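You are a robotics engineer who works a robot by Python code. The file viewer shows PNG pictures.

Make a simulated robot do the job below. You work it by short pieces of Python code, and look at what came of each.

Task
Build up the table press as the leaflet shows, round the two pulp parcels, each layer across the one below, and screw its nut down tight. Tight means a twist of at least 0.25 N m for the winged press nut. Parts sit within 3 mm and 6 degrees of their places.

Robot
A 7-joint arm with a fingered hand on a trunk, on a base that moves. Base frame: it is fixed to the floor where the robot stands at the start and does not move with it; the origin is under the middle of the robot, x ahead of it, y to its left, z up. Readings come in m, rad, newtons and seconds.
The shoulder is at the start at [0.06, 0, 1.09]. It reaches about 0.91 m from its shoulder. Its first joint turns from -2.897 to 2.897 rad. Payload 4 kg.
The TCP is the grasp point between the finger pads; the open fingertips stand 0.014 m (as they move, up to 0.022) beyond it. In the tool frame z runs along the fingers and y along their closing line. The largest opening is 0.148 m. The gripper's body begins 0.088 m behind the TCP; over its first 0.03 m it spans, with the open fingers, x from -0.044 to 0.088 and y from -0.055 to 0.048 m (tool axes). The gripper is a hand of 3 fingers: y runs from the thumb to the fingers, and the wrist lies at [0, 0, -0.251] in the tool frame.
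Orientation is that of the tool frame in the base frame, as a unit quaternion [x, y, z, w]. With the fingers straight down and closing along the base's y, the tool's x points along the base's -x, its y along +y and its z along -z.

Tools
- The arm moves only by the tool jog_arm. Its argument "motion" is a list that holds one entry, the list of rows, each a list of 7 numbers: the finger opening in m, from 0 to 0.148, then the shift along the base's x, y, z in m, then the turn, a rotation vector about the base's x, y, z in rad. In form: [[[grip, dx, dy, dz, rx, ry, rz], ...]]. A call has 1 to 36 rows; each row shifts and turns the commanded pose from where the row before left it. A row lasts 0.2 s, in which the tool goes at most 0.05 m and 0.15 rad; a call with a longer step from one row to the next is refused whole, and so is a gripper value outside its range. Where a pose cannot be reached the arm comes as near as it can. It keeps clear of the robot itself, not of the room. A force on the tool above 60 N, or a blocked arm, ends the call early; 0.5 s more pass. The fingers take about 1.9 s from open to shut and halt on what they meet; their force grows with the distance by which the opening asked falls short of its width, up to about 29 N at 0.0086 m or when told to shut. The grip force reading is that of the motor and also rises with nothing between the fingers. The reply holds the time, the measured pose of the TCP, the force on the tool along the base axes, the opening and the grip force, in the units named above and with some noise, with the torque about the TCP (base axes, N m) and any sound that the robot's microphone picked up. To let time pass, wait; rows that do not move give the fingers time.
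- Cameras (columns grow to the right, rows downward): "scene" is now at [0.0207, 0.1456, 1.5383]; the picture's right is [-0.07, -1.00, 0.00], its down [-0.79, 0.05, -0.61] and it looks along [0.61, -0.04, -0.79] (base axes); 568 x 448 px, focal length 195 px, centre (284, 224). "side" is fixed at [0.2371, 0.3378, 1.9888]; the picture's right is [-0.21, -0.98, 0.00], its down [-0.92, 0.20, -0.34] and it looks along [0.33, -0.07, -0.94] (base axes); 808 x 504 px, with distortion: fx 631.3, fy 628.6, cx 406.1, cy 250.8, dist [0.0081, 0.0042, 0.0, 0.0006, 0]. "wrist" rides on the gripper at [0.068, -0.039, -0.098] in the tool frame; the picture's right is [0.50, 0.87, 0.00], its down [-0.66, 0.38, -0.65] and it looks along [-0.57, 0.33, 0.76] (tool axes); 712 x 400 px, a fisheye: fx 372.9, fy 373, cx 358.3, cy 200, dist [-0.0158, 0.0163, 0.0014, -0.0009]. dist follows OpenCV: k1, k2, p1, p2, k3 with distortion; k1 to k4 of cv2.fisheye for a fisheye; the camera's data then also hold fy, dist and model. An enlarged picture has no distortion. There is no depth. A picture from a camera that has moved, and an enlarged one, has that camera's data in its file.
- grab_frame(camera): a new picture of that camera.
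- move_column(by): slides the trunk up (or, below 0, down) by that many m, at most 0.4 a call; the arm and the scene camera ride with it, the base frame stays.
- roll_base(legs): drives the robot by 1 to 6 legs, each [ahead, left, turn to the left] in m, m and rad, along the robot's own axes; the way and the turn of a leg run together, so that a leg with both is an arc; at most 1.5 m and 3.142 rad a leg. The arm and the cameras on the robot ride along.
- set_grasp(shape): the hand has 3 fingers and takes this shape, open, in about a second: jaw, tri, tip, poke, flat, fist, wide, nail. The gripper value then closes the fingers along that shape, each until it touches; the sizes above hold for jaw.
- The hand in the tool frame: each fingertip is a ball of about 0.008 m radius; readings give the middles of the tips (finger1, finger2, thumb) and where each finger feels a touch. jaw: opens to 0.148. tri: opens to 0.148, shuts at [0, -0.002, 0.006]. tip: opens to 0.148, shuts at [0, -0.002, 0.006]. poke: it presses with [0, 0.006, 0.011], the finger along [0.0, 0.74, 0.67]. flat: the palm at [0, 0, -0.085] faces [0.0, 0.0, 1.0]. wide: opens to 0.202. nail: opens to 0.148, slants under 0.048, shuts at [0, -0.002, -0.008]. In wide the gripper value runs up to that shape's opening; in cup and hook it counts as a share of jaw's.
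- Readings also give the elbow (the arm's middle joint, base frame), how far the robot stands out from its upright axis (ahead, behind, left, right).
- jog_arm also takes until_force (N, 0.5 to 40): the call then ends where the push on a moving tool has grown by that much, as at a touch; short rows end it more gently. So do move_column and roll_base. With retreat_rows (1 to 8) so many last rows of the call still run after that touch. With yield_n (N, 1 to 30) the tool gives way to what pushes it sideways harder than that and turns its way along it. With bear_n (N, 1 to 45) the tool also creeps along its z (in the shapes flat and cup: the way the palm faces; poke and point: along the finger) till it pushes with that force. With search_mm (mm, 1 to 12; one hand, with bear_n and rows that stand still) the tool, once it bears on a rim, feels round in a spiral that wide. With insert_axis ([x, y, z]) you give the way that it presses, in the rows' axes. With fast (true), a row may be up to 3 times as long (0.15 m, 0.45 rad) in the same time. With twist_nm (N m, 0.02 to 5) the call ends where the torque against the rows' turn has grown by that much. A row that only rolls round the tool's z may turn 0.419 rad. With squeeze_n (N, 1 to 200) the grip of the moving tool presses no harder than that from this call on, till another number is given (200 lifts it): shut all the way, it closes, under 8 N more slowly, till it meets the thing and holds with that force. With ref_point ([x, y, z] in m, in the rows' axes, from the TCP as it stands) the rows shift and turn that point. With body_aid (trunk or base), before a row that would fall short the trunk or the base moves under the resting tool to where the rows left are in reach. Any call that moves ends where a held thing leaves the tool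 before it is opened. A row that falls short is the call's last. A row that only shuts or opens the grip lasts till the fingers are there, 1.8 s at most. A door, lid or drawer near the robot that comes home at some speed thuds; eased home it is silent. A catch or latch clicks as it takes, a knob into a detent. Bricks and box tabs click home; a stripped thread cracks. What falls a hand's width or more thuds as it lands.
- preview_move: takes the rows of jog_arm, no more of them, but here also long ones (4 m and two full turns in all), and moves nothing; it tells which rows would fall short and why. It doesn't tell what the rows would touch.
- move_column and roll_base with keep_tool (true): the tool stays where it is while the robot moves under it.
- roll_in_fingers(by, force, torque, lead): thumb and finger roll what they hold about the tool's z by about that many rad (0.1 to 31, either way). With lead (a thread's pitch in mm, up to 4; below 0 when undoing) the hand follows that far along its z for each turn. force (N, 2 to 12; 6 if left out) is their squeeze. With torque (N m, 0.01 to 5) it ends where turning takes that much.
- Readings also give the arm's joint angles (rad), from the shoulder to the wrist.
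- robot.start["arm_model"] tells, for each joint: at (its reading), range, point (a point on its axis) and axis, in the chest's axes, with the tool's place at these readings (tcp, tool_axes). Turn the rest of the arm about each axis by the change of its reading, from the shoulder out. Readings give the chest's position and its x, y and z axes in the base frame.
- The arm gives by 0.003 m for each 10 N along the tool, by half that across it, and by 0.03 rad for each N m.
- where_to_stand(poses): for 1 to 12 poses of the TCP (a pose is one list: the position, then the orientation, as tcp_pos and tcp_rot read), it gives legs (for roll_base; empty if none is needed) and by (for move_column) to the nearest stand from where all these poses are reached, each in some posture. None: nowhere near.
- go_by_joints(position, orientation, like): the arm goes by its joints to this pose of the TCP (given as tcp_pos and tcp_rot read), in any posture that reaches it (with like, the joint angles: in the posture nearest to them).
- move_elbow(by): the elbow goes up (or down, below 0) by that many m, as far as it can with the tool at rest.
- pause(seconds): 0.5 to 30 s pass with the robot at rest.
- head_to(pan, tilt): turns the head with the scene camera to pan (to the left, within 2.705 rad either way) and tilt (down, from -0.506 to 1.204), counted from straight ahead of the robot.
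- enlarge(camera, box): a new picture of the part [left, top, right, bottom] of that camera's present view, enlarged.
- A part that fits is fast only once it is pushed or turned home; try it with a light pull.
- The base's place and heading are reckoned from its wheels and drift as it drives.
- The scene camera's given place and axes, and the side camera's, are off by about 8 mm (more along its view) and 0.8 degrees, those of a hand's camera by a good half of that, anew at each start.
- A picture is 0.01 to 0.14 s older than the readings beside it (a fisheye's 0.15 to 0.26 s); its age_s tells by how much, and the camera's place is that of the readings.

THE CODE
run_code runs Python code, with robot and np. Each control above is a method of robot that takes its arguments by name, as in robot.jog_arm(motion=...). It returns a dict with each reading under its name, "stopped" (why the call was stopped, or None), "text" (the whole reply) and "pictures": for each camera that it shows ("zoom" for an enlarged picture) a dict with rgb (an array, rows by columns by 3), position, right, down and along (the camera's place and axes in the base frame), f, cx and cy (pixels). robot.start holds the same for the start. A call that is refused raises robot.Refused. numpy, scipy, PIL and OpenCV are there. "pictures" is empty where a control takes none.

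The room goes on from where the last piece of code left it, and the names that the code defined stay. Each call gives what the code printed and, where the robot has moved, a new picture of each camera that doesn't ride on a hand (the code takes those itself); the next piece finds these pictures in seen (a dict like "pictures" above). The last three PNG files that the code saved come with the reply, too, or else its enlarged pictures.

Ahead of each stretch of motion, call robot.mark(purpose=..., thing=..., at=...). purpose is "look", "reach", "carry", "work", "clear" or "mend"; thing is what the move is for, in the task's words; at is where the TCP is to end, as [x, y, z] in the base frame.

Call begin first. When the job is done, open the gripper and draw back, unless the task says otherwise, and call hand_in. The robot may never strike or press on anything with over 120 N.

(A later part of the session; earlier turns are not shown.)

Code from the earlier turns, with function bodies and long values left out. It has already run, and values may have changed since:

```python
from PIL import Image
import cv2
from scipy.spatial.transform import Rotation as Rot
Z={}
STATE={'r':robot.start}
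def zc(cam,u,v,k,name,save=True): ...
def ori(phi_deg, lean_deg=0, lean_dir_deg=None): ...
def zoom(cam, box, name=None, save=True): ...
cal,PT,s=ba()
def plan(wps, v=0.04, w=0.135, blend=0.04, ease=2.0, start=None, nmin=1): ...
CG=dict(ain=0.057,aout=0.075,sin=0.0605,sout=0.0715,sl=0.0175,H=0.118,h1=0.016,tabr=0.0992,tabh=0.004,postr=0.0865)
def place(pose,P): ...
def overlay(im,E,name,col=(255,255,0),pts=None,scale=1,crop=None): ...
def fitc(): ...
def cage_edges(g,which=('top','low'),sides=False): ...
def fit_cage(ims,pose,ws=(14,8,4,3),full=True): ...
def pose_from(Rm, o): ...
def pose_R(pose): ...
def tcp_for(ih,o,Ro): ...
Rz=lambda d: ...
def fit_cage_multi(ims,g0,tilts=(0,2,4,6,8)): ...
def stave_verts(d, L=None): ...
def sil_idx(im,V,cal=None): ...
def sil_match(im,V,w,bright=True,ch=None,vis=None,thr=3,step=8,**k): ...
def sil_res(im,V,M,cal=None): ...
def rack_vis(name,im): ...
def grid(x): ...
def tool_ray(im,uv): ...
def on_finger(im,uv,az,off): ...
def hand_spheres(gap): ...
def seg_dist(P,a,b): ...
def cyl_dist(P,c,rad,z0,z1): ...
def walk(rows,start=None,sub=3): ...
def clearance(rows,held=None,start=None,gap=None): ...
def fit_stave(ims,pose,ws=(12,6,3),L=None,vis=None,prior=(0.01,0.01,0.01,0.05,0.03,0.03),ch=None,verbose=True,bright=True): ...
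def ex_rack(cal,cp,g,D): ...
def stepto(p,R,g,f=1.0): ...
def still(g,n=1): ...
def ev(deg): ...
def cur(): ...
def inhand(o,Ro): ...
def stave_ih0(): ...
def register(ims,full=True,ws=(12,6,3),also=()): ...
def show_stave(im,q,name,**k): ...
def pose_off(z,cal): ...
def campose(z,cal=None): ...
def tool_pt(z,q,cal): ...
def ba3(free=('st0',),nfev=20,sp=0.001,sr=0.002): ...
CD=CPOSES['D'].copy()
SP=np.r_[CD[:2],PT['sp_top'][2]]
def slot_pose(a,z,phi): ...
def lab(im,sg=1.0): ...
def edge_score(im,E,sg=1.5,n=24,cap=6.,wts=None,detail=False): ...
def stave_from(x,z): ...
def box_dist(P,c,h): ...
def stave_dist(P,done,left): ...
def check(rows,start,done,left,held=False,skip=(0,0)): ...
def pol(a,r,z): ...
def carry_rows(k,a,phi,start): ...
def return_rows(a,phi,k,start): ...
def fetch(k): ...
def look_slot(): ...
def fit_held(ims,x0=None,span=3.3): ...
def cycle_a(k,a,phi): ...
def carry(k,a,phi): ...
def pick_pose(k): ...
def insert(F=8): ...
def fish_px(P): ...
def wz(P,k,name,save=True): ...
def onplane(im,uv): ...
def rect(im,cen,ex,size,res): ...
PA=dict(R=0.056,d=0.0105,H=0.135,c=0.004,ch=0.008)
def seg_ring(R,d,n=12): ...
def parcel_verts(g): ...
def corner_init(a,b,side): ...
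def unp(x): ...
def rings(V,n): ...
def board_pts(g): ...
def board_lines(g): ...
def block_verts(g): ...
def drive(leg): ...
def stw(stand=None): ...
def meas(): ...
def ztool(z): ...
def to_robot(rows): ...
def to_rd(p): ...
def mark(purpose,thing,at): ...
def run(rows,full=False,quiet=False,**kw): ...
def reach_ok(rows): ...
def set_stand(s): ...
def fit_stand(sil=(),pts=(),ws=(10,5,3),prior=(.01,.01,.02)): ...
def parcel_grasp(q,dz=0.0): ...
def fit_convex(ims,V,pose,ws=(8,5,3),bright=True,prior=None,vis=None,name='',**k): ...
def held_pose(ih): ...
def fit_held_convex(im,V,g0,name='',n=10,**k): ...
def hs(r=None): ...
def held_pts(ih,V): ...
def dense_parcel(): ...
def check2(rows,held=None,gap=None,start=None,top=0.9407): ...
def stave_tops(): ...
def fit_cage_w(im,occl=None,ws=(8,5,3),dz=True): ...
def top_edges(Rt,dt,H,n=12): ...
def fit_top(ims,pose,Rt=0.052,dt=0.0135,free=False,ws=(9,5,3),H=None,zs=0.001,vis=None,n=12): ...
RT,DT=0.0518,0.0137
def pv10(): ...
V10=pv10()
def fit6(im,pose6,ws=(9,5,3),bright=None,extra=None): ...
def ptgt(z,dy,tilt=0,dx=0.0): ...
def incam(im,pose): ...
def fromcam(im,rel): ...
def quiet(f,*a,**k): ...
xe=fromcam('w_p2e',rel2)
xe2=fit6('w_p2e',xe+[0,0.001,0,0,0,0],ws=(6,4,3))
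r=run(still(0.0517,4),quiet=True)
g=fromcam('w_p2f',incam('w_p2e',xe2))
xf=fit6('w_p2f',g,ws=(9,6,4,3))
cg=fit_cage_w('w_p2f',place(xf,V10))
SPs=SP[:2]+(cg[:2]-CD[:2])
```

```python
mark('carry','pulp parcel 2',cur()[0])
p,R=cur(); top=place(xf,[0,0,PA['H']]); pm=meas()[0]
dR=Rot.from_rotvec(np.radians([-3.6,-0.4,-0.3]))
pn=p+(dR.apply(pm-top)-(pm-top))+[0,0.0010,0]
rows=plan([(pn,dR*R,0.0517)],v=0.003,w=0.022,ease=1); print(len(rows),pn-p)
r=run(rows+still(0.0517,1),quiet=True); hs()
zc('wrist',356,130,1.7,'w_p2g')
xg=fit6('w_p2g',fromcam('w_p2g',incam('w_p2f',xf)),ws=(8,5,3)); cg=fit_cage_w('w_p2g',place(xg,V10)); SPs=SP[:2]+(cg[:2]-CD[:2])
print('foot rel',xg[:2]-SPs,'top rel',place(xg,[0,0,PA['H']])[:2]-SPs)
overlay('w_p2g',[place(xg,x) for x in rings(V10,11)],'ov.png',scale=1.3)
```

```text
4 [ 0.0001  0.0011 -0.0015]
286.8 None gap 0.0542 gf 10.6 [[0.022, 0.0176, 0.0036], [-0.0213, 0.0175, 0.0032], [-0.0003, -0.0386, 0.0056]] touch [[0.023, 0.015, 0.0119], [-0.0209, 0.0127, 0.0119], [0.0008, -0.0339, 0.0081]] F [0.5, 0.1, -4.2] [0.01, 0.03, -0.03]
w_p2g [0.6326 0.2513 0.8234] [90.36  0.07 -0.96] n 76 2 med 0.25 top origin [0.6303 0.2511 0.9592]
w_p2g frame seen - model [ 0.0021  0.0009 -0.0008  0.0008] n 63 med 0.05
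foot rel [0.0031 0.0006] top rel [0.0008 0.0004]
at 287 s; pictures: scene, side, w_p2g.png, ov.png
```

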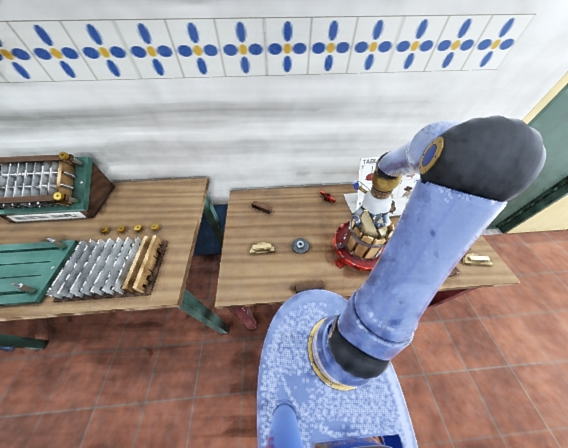

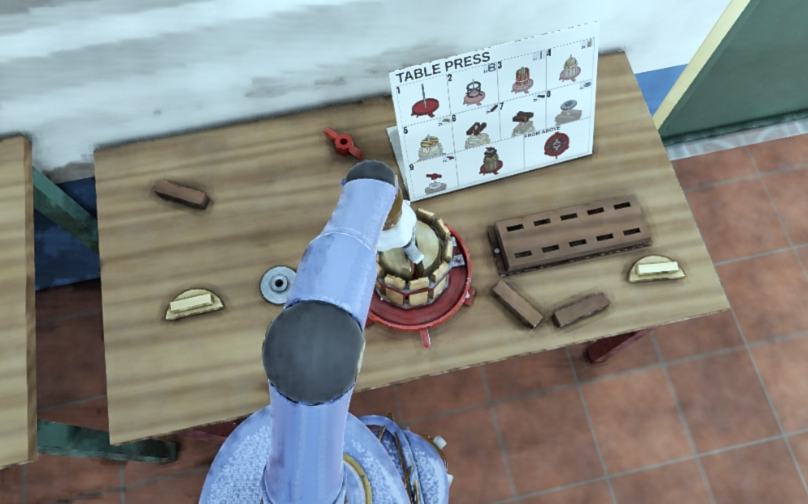

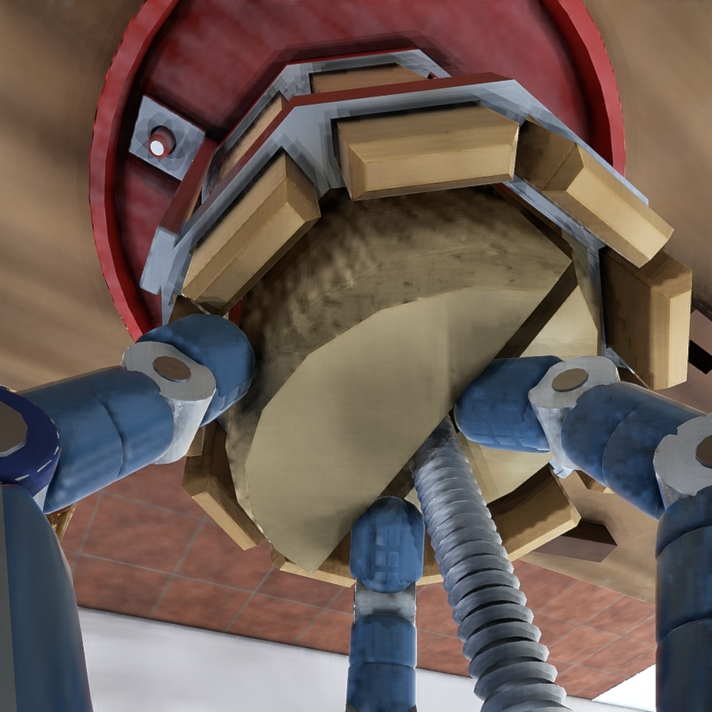

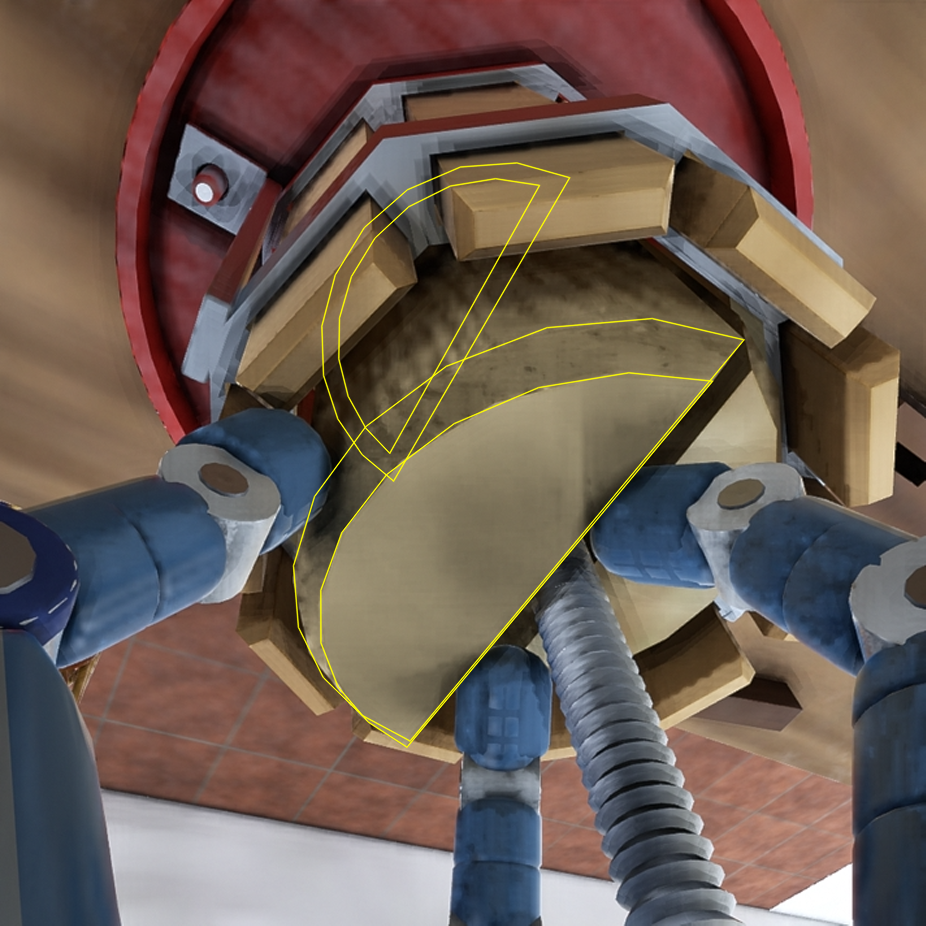

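```python
zc('side',411,262,10,'s_p2g',save=False); zc('scene',367,238,7,'c_p2g',save=False)
xg1=fromcam('w_p2g',incam('w_p2f',xf)); print(xg1[:3],np.degrees(xg1[3:]))
def verts_lines(x): 
    W=place(x,V10); return [place(x,q) for q in rings(V10,11)]+[W[[11,22]],W[[21,32]]]
overlay('s_p2g',verts_lines(xg),'ov.png',scale=1.5)
Image.fromarray(cv2.resize(Z['s_p2g']['rgb'],None,fx=1.5,fy=1.5,interpolation=cv2.INTER_CUBIC)).save('raw.png')
overlay('c_p2g',verts_lines(xg),'ov2.png',scale=2)
```

```text
[0.6308 0.2504 0.8237] [89.9675 -0.3601 -0.2383]
at 287 s; pictures: ov.png, raw.png, ov2.png
```

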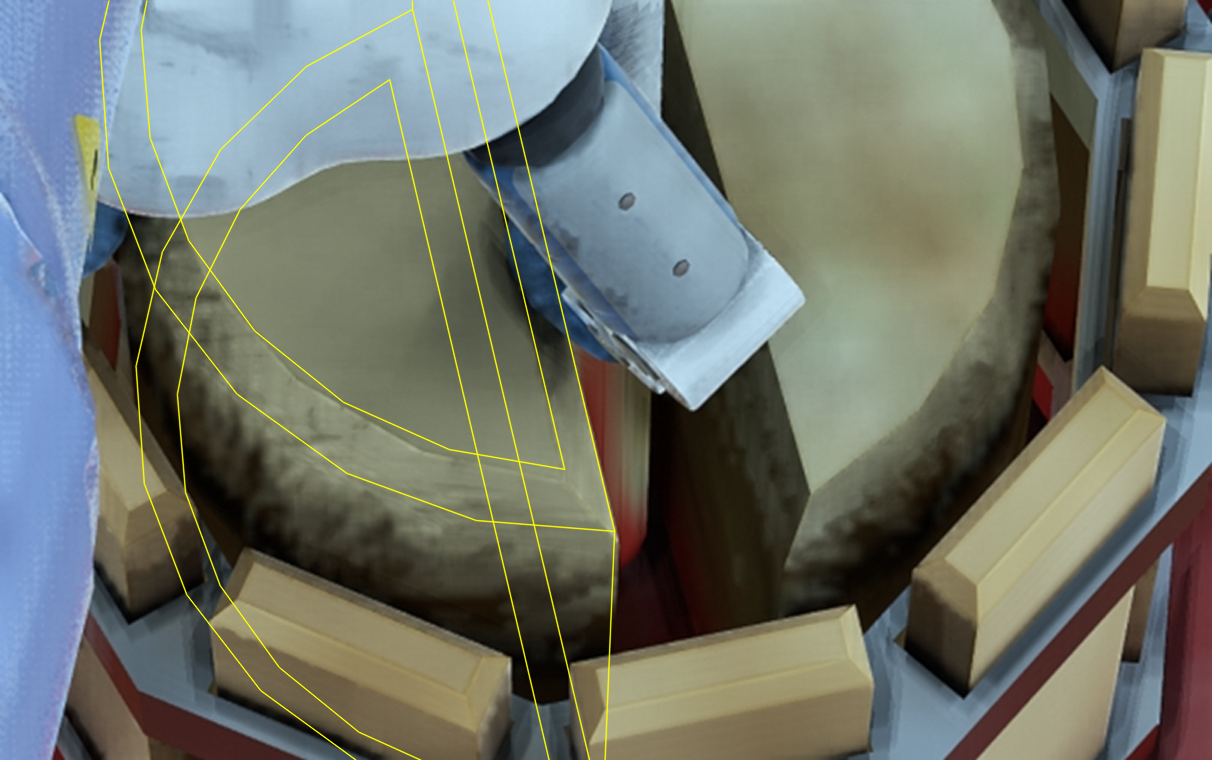

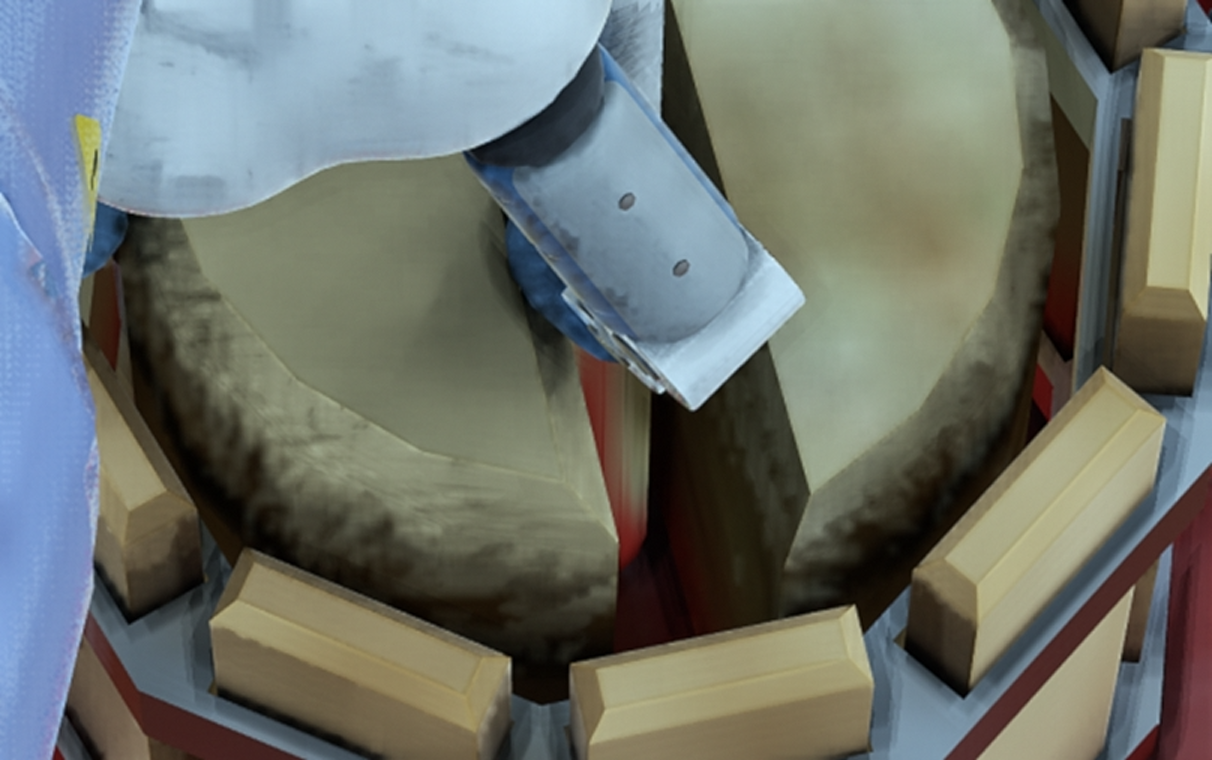

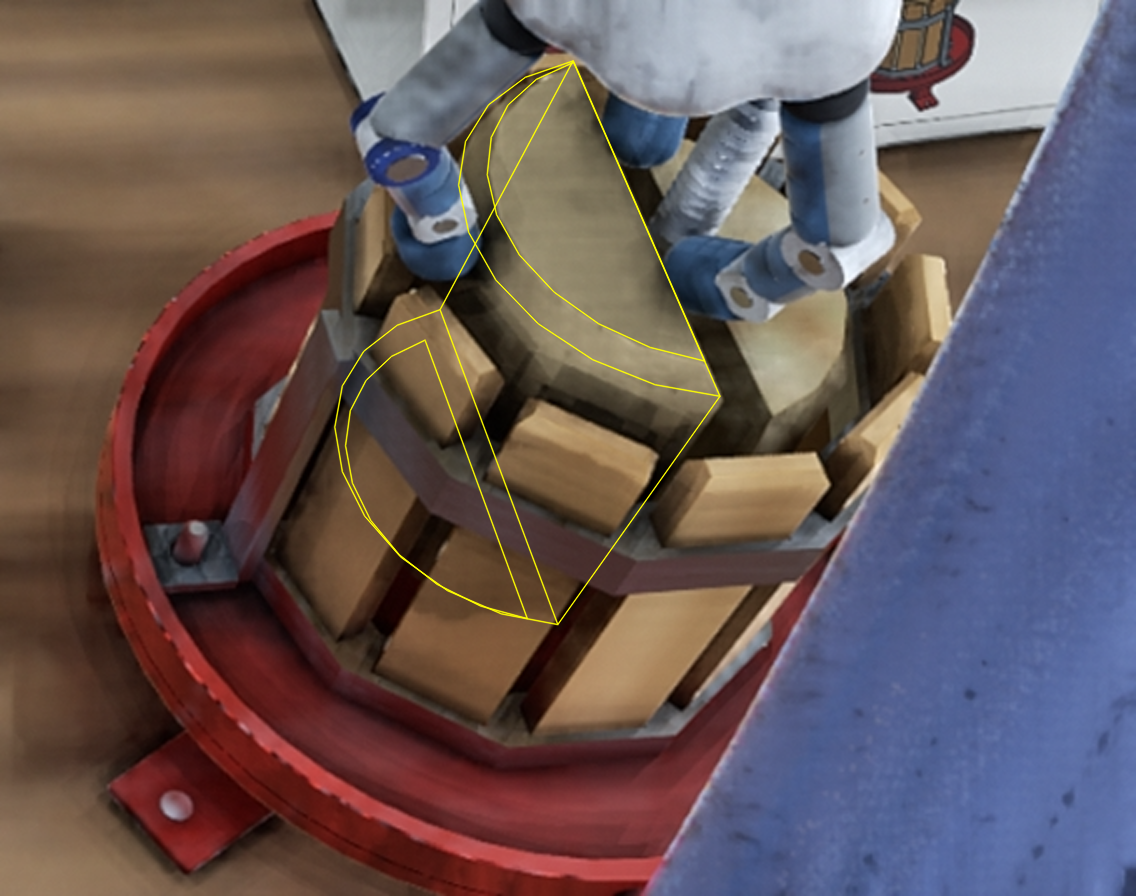

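```python
r=run([[0.0517,-0.0006,0,0,0,0.003,0]]*2+still(0.0517,1),quiet=True); hs(); print(meas()[0])
p,R=cur()
mark('clear','pulp parcel 2',p+[0,0,0.12])
r=run(still(0.066,2),quiet=True); hs(); print(r['text'] if 'sound' in r['text'] else 'no sound')
zc('wrist',356,130,1.7,'w_p2h')
```

```text
287.9 None gap 0.0521 gf 6.8 [[0.023, 0.0173, 0.004], [-0.0205, 0.0175, 0.0043], [0.0003, -0.0385, 0.0064]] touch [[0.024, 0.0122, 0.013], [-0.0216, 0.0136, 0.0122], [0.0002, -0.0322, 0.0081]] F [-0.7, 2.3, -2.3] [0.01, 0.05, 0.02]
[0.6278 0.2737 0.9609]
289.1 None gap 0.0666 gf 0.1 [[0.035, 0.0207, 0.0055], [-0.0346, 0.0198, 0.0056], [-0.0001, -0.0409, 0.006]] touch None F [-0.16, -0.11, 0.3] [0.02, 0.06, 0.05]
no sound
at 289 s; pictures: scene, side, w_p2h.png
```

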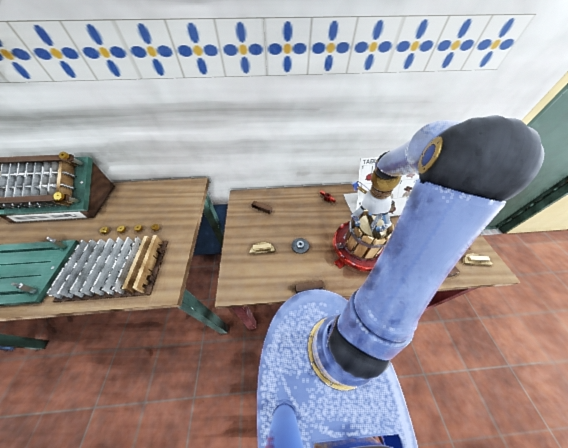

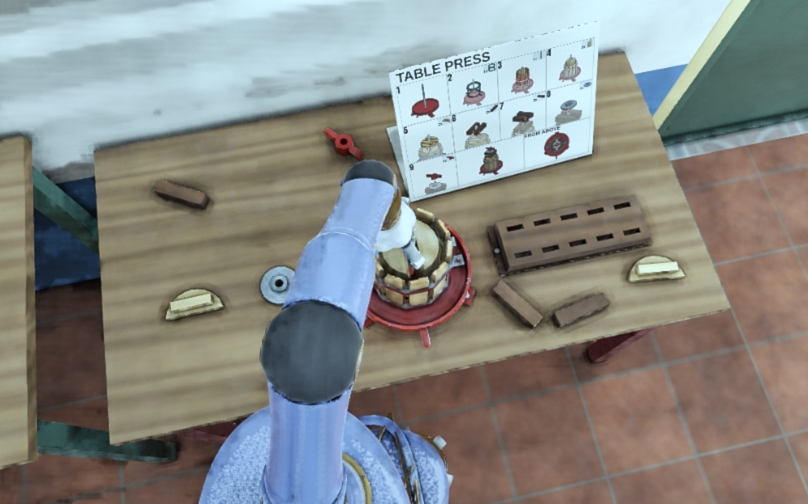

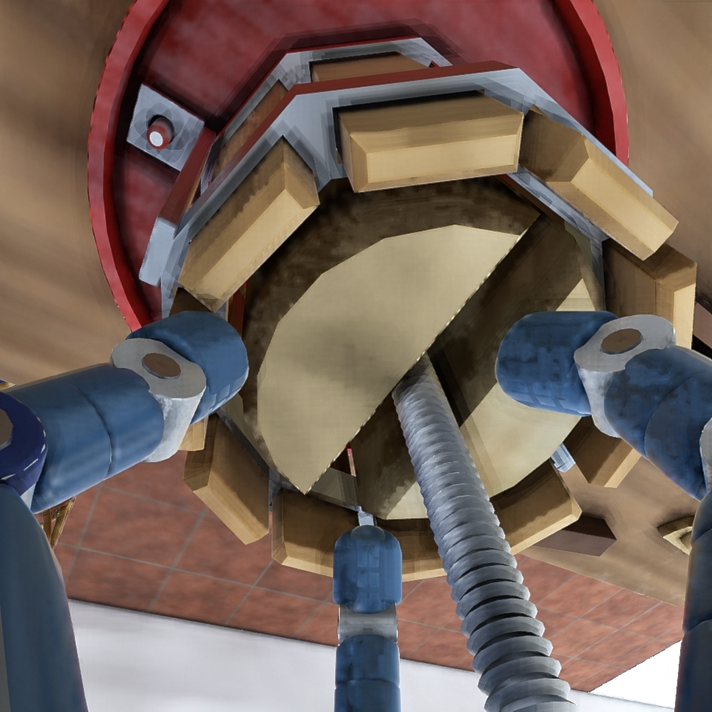

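```python
qh=fit_top(['w_p2h'],np.r_[SPs[0],SPs[1]+0.002,0.7925,np.pi/2],RT,DT,n=10,ws=(14,8,5,3)); cg=fit_cage_w('w_p2h'); SPs=SP[:2]+(cg[:2]-CD[:2])
print('rel',qh[:2]-SPs)
E,S_=top_edges(RT,DT,PA['H'],10)
overlay('w_p2h',list(place(qh[:4],E))+list(place(cg,cage_edges(CG)))+[np.array([[SPs[0],SPs[1],z] for z in np.linspace(0.9,1.03,10)])],'ov.png',scale=1.5,pts=np.array([PT['pinL'],PT['pinR']]))
print(PT,CD,CG)
```

```text
['w_p2h'] [0.63   0.2498 0.7945] yaw 85.99 Rt,dt [0.0518 0.0137] n [85] med 0.34
w_p2h frame seen - model [ 0.001   0.0008  0.     -0.0005] n 73 med 0.06
rel [ 0.0015 -0.0009]
{'sp_top': array([0.6277, 0.2505, 1.0508]), 'pinL': array([0.6275, 0.3491, 0.8101]), 'pinR': array([0.628 , 0.1513, 0.8101]), 'scrL': array([0.5657, 0.3572, 0.748 ]), 'scrR': array([0.5663, 0.1437, 0.748 ]), 'rackscr': array([0.646 , 0.0603, 0.753 ]), 'tab': array([0.8174, 0.5133, 0.7472]), 'nut': array([0.96  , 0.3258, 0.7717]), 'plate': array([0.6704, 0.5137, 0.7591]), 'F1': array([0.6218, 0.0174, 0.896 ]), 'F3': array([ 0.6217, -0.0994,  0.8957]), 'F5': array([ 0.622 , -0.2151,  0.896 ]), 'B1': array([0.6807, 0.017 , 0.8962]), 'p1a': array([0.7478, 0.8227, 0.873 ]), 'p2a': array([0.5114, 0.7715, 0.8731]), 'p2b': array([0.5906, 0.6954, 0.8731]), 'b1a': array([0.6735, 0.6499, 0.7722]), 'b1b': array([0.6544, 0.7292, 0.7721]), 'b2': array([ 0.5251, -0.1878,  0.7526]), 'postnear': array([0.8338, 0.5121, 0.8622]), 'postfar': array([0.999 , 0.5085, 0.862 ])} [ 0.6274  0.2499  0.7931 -1.5676] {'ain': 0.060320940387029426, 'aout': 0.07762305765985725, 'sin': 0.06344390811872846, 'sout': 0.07450653055502918, 'sl': 0.017508029443113207, 'H': 0.11881017383301323, 'h1': 0.01282892011165481, 'tabr': 0.09890376313860341, 'tabh': 0.004, 'postr': 0.08387132815962374}
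at 289 s; pictures: ov.png
```

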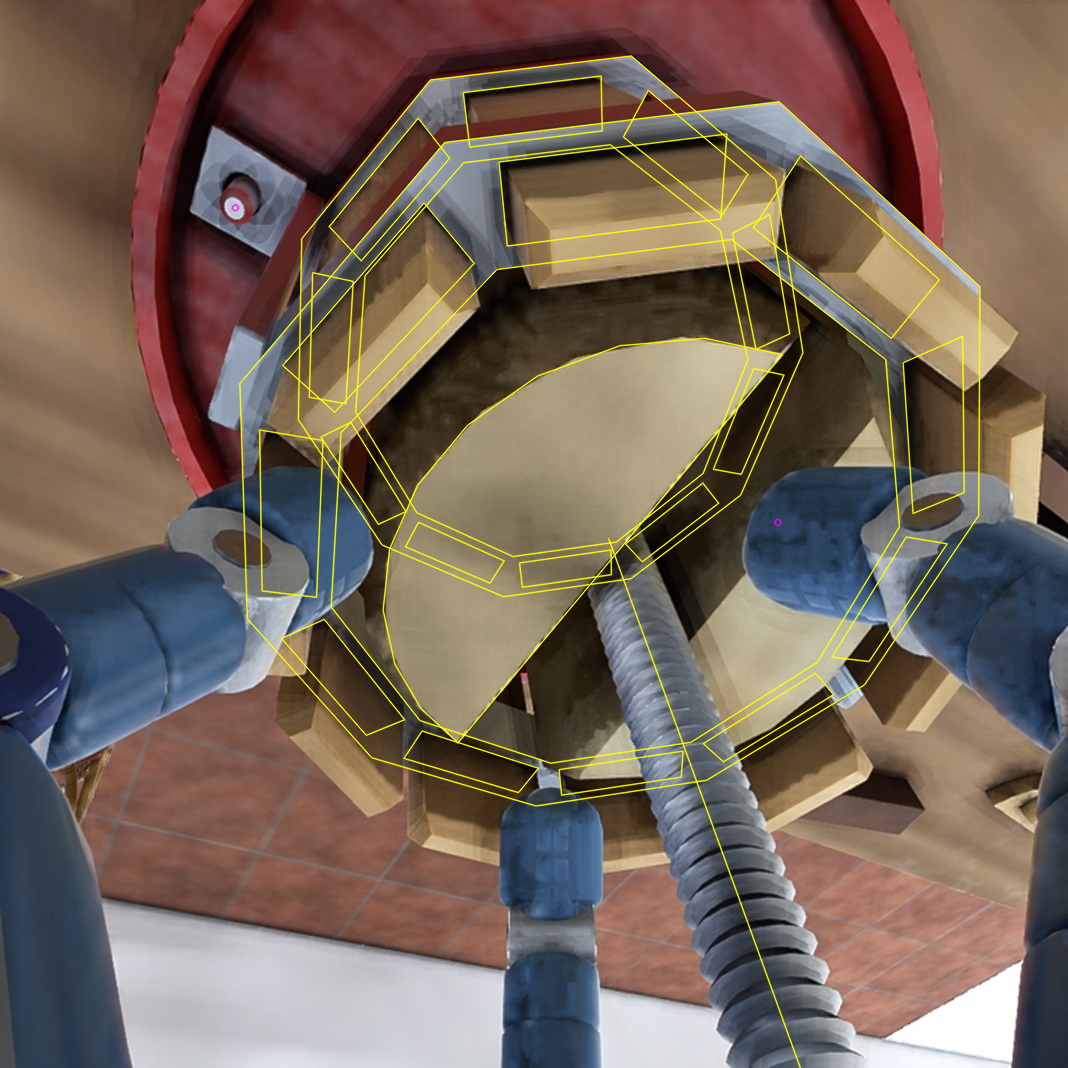

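```python
p,R=cur()
rows=plan([(np.r_[p[:2]+[0,0.004],1.078],R,0.066)],v=0.025,ease=1.5)
r=run(rows+still(0.066,1),quiet=True); hs(); print(meas()[0])
zc('wrist',356,130,2.0,'w_pp'); zc('side',411,255,8,'s_pp'); zc('scene',367,234,7,'c_pp')
```

```text
290.9 None gap 0.0666 gf 0.1 [[0.035, 0.0207, 0.0055], [-0.0358, 0.0201, 0.0057], [-0.0001, -0.0409, 0.006]] touch None F [-1.3, -1.0, 0.0] [0.02, -0.02, 0.01]
[0.6278 0.2796 1.0785]
at 291 s; pictures: scene, side, w_pp.png, s_pp.png, c_pp.png
```

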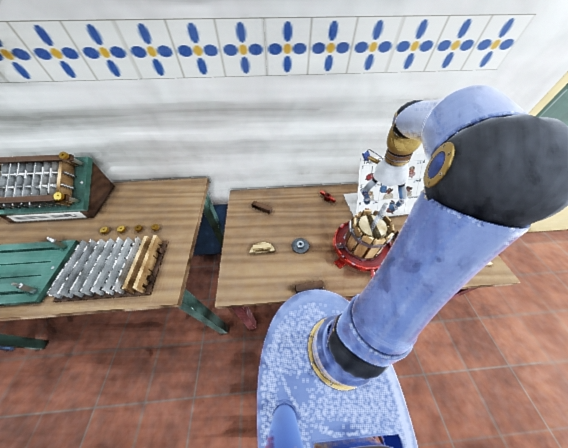

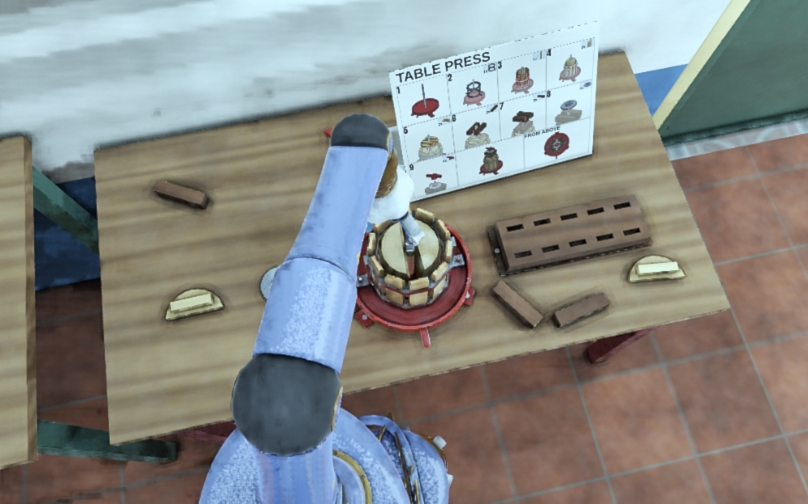

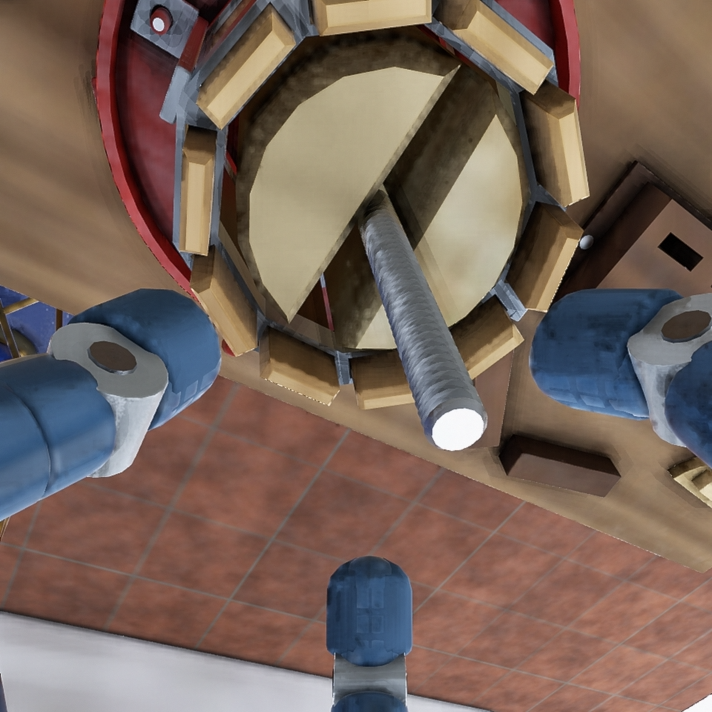

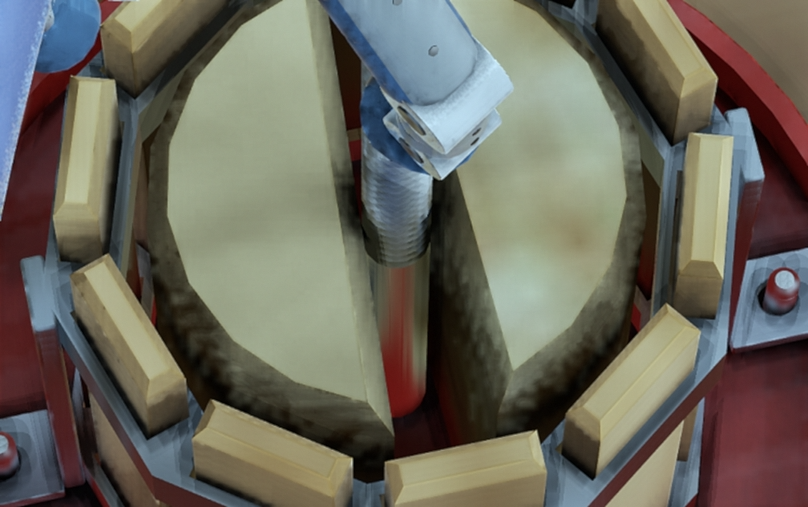

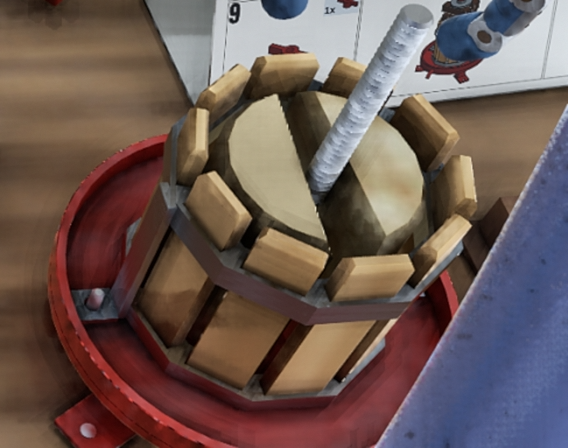

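```python
zc('side',413,258,5.5,'s_pp2',save=False); zoom('wrist',[220,0,480,260],'w_pp2',False)
E,S_=top_edges(RT,DT,PA['H'],10)
res={}
for im in ('w_pp','w_pp2','s_pp','s_pp2','c_pp'):
    cgi=fit_cage_w(im); d=cgi[:2]-CD[:2]
    a=quiet(fit_top,[im],np.r_[SP[:2]+d+[0.0024,0],0.793,np.radians(-88)],RT,DT,n=10,ws=(7,4,3),zs=0.0002)
    b=quiet(fit_top,[im],np.r_[SP[:2]+d+[0.0015,0],0.793,np.radians(86)],RT,DT,n=10,ws=(7,4,3),zs=0.0002)
    res[im]=(cgi,a,b)
    for nm,q in (('p1',a),('p2',b)):
        c=place(q[:4],[0.0289,0,0])[:2]-SP[:2]-d-[0,0.0289*np.sign(np.sin(q[3]))]
        print('   ',nm,'origin',q[:2]-SP[:2]-d,'yaw',np.degrees(q[3]).round(2),'centroid',c)
for im,f,s in (('w_pp2','ov.png',1.5),('s_pp2','ov2.png',1.5)):
    cgi,a,b=res[im]
    overlay(im,list(place(a[:4],E))+list(place(b[:4],E))+list(place(cgi,cage_edges(CG)))[:20],f,scale=s,pts=np.array([PT['pinL'],PT['pinR'],PT['sp_top']])+np.r_[cgi[:2]-CD[:2],0])
```

```text
w_pp frame seen - model [0.0009 0.0017 0.001  0.0001] n 68 med 0.21
    p1 origin [ 0.0019 -0.0018] yaw -87.93 centroid [ 0.003  -0.0017]
    p2 origin [ 0.0011 -0.0012] yaw 85.89 centroid [ 0.0032 -0.0013]
w_pp2 frame seen - model [ 0.0008  0.0017  0.0006 -0.0004] n 52 med 0.14
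    p1 origin [ 0.0022 -0.0009] yaw -88.03 centroid [ 0.0032 -0.0009]
    p2 origin [ 0.0008 -0.0012] yaw 85.93 centroid [ 0.0029 -0.0012]
s_pp frame seen - model [ 0.0008  0.0013 -0.0017  0.0008] n 111 med 0.12
    p1 origin [ 0.0021 -0.0008] yaw -87.54 centroid [ 0.0033 -0.0008]
    p2 origin [ 0.0013 -0.0008] yaw 86.0 centroid [ 0.0033 -0.0009]
s_pp2 frame seen - model [ 0.0016  0.001  -0.0042  0.0001] n 96 med 0.22
    p1 origin [ 0.0014 -0.0006] yaw -87.59 centroid [ 0.0026 -0.0006]
    p2 origin [ 0.0006 -0.0006] yaw 86.22 centroid [ 0.0025 -0.0007]
c_pp frame seen - model [ 0.0003  0.0016 -0.     -0.0004] n 32 med 0.1
    p1 origin [ 0.0031 -0.0016] yaw -87.96 centroid [ 0.0041 -0.0016]
    p2 origin [ 0.002  -0.0017] yaw 86.07 centroid [ 0.004  -0.0018]
at 291 s; pictures: ov.png, ov2.png
```

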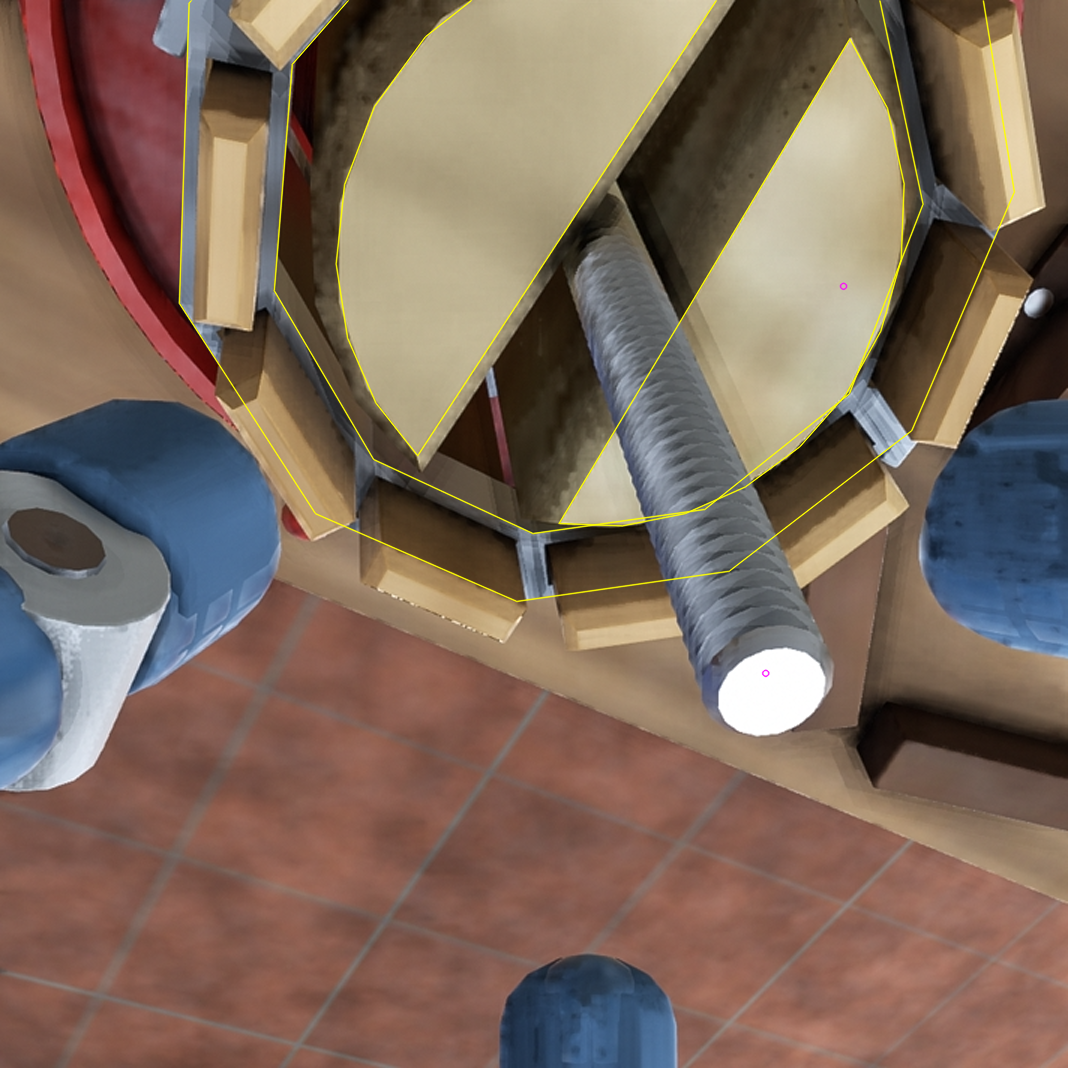

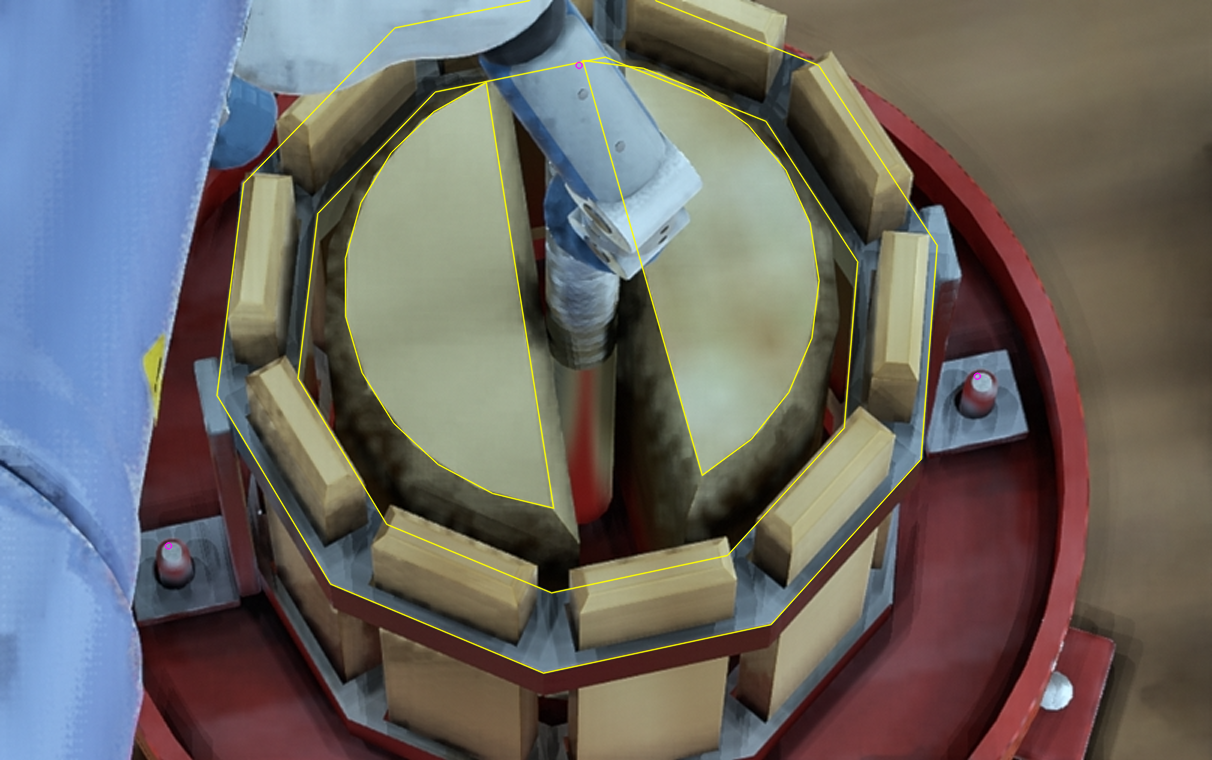

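```python
P2=np.r_[SP[:2]+[0.0013+0.0003,-0.0010+0.0006],0.793,np.radians(86.0)]
P1=np.r_[SP[:2]+[0.0021+0.0003,-0.0010+0.0006],0.793,np.radians(-87.9)]
def press_pose(q,phi_off,lx=0.0265,r=0.045,lean=10,h=0.0):
    a=np.degrees(q[3]); R=ori(a+180+phi_off,lean,a)
    tips=np.array([[0.866*r,r/2,0.0057],[-0.866*r,r/2,0.0057],[0,-r,0.0057]]); W=R.apply(tips); o=np.argsort(W@ev(a))
    mid=W[o[:2]].mean(0); p=place(q,[lx,0,PA['H']+0.008+h])-mid
    return p,R,p+W[o]
pp,Rp,T=press_pose(P2,0); print(pp,T-np.r_[SP[:2],0])
p,R=cur()
rows=plan([(pp+[0,0,0.05],Rp,0.074),(pp+[0,0,0.008],Rp,0.074)],v=[0.025,0.018],blend=0.015,ease=1.5)
for tw,d in ((0,[0,0,0]),(0,[0,0,-0.004]),(12,[-0.006,-0.002,-0.004])):
    m=T[:2].mean(0); dR=Rot.from_euler('z',tw,degrees=True); S=hand_spheres(0.074); P=m+dR.apply(pp+Rp.apply(S[:,:3])-m)+d
    print(tw,'spindle',(cyl_dist(P,SP,0.008,0.79,SP[2])-S[:,3]).min().round(4),'thumb tip',(m+dR.apply(T[2]-m)+d-np.r_[SP[:2],0]).round(4))
o_=check2(rows,gap=0.074); print(o_[:,0].round(3), reach_ok(rows))
```

```text
[0.6325 0.299  0.9386] [[ 0.0423  0.0233  0.9369]
 [-0.0354  0.0288  0.9369]
 [ 0.0081  0.0923  0.9251]]
0 spindle 0.0085 thumb tip [0.0081 0.0923 0.9251]
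0 spindle 0.0085 thumb tip [0.0081 0.0923 0.9211]
12 spindle 0.0064 thumb tip [-0.0118  0.0899  0.9211]
8 rows; least hand-spindle, hand-stack, held-spindle, held-stack [ 0.0085 -0.0038  9.      9.    ] at [7 7 0 0]
[0.027 0.023 0.024 0.026 0.028 0.015 0.009 0.009] True
at 291 s; pictures: scene, side
```

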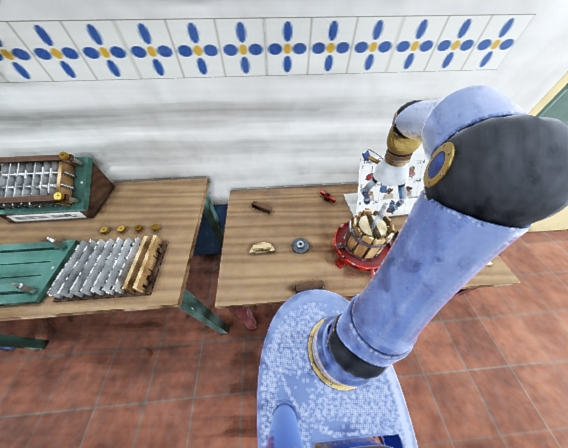

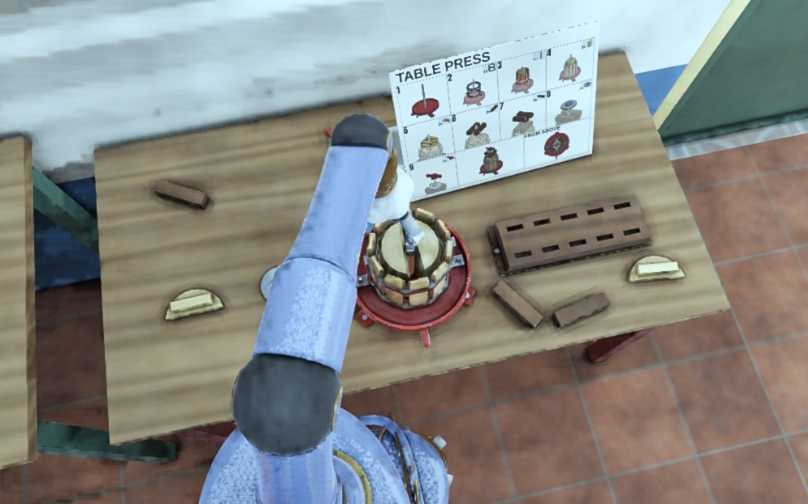

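```python
mark('mend','pulp parcel 2',pp)
r=run(rows,quiet=True); print(meas()[0]-(pp+[0,0,0.008]))
rows2=plan([(pp+[0,0,-0.007],Rp,0.074)],v=0.002,ease=0)
r=run(rows2,quiet=True,until_force=8); hs(); print(meas()[0]-pp)
zc('wrist',356,130,1.7,'w_n1'); zc('scene',367,234,7,'c_n1')
```

```text
[-0.0012  0.0002 -0.0004]
t 294.8 stop stopped in row 8: the force on the tool changed by as much as was asked; the commanded pose now lies on the row's line, as far along as the tool got | tcp [0.6295 0.2959 0.9402] phi -93.80 zaxis [-0.0119 -0.1771 -0.9841] | F [0.2, 0.9, 3.5] M [-0.07, 0.03, 0.02] gap 0.0737 gf 0.0
294.8 stopped in row 8: the force on the tool changed by as much as was asked; the commanded pose now lies on the row's line, as far along as the tool got gap 0.0737 gf 0.0 [[0.0386, 0.0217, 0.0062], [-0.0389, 0.0222, 0.006], [-0.0002, -0.0444, 0.0056]] touch [[0.0418, 0.0176, 0.0153], [-0.0417, 0.0185, 0.0151], None] F [0.2, 0.9, 3.5] [-0.07, 0.03, 0.02]
[-0.0005  0.0004  0.0016]
at 295 s; pictures: scene, side, w_n1.png, c_n1.png
```

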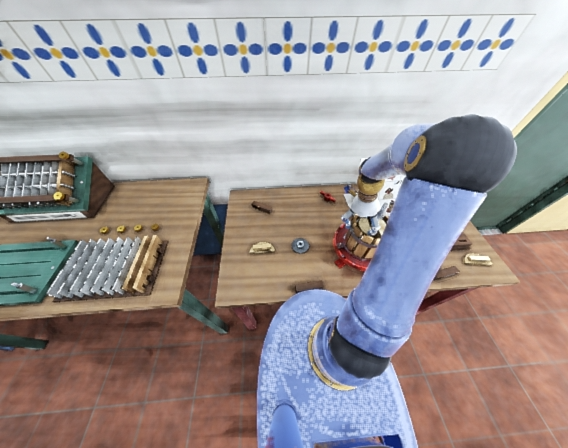

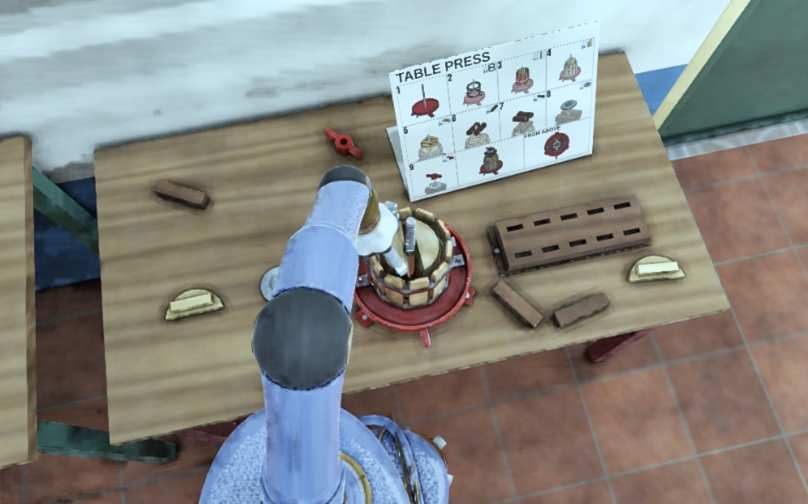

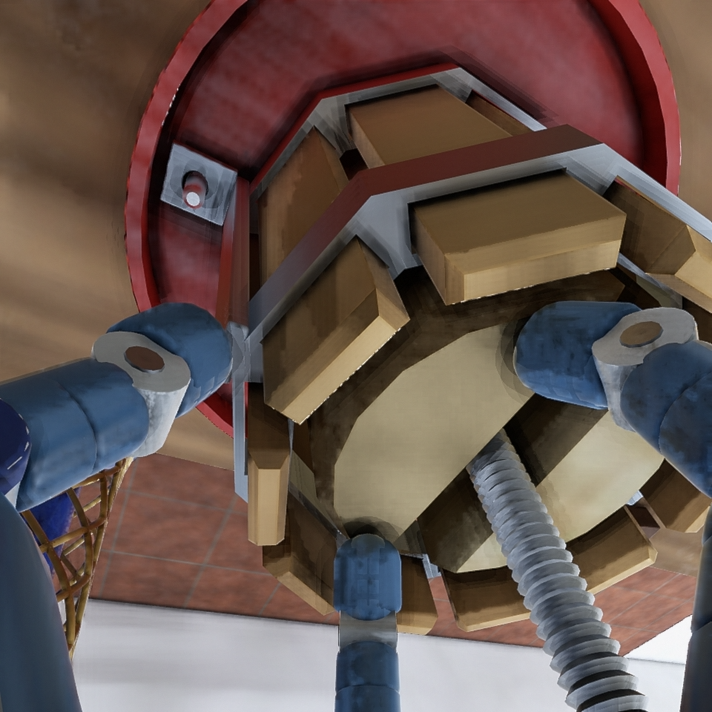

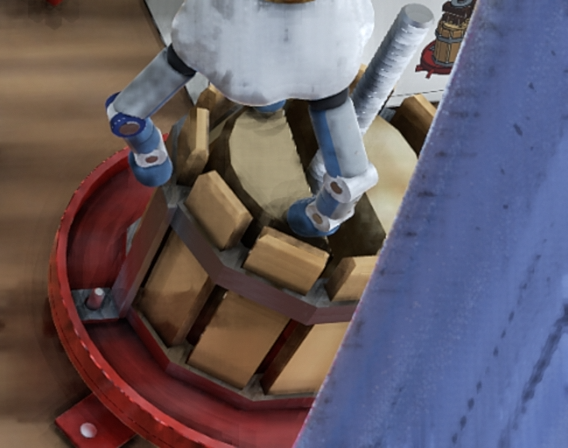

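```python
def look_p(name,q0,sgn,ws=(8,5,3),zs=0.0003,save=True):
    zc('wrist',356,130,1.7,name,save=False); cgi=quiet(fit_cage_w,name); d=cgi[:2]-CD[:2]
    q=quiet(fit_top,[name],np.r_[q0[:2]+d,q0[2]+cgi[2]-CD[2],q0[3]],RT,DT,n=10,ws=ws,zs=zs)[:4]
    E,_=top_edges(RT,DT,PA['H'],10)
    if save: overlay(name,list(place(q,E))+list(place(cgi,cage_edges(CG)))[:20],'ov.png',scale=1.3)
    qr=np.r_[q[:2]-d,q[2]-cgi[2]+CD[2],q[3]]; c=place(qr,[0.0289,0,0])[:2]-SP[:2]-[0,0.0289*sgn]
    print(name,'frame',d,'origin',qr[:2]-SP[:2],'z',qr[2].round(4),'yaw',np.degrees(q[3]).round(2),'centroid',c); return qr
Q2=look_p('w_n1',P2-[0.0003,0.0006,0,0],1)
def twist_rows(tw,d,g,n=4):
    p,R=cur(); tips=np.array(STATE['r']['fingertips']); W=p+R.apply(tips); o=np.argsort(np.linalg.norm(W[:,:2]-SP[:2],axis=1)); m=W[o[:2]].mean(0)
    dR=Rot.from_euler('z',tw,degrees=True); pn=m+dR.apply(p-m)+d
    return [[g,*map(float,(pn-p)/n),0,0,float(np.radians(tw)/n)]]*n
r=run([[0.074,0,0,-0.0015,0,0,0]]*2+still(0.074,2),quiet=True); hs()
r=run(twist_rows(3,np.array([-0.0025,-0.0005,0]),0.074,4)+still(0.074,2),quiet=True); hs(); print(meas()[0]-pp)
Q2=look_p('w_n2',Q2+[-0.001,0,0,0.01],1)
```

```text
w_n1 frame [-0.0021 -0.0006] origin [0.0058 0.0002] z 0.7942 yaw 86.0 centroid [0.0078 0.0001]
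296.0 None gap 0.0741 gf 0.1 [[0.0389, 0.0232, 0.0059], [-0.0389, 0.0222, 0.006], [-0.0002, -0.0444, 0.0056]] touch [[0.0421, 0.0194, 0.0154], [-0.0416, 0.0186, 0.0153], None] F [0.55, 0.76, 8.35] [-0.16, -0.09, 0.09]
297.7 None gap 0.0731 gf 0.2 [[0.0377, 0.0226, 0.0053], [-0.0364, 0.0219, 0.0059], [-0.0002, -0.0444, 0.0056]] touch [[0.0418, 0.0186, 0.0159], [-0.0404, 0.0177, 0.0152], None] F [0.5, 0.21, 8.96] [-0.17, 0.21, -0.08]
[-0.0037 -0.0005  0.0006]
w_n2 frame [-0.0005  0.0002] origin [ 0.0042 -0.0005] z 0.7934 yaw 85.82 centroid [ 0.0063 -0.0005]
at 298 s; pictures: scene, side, ov.png
```

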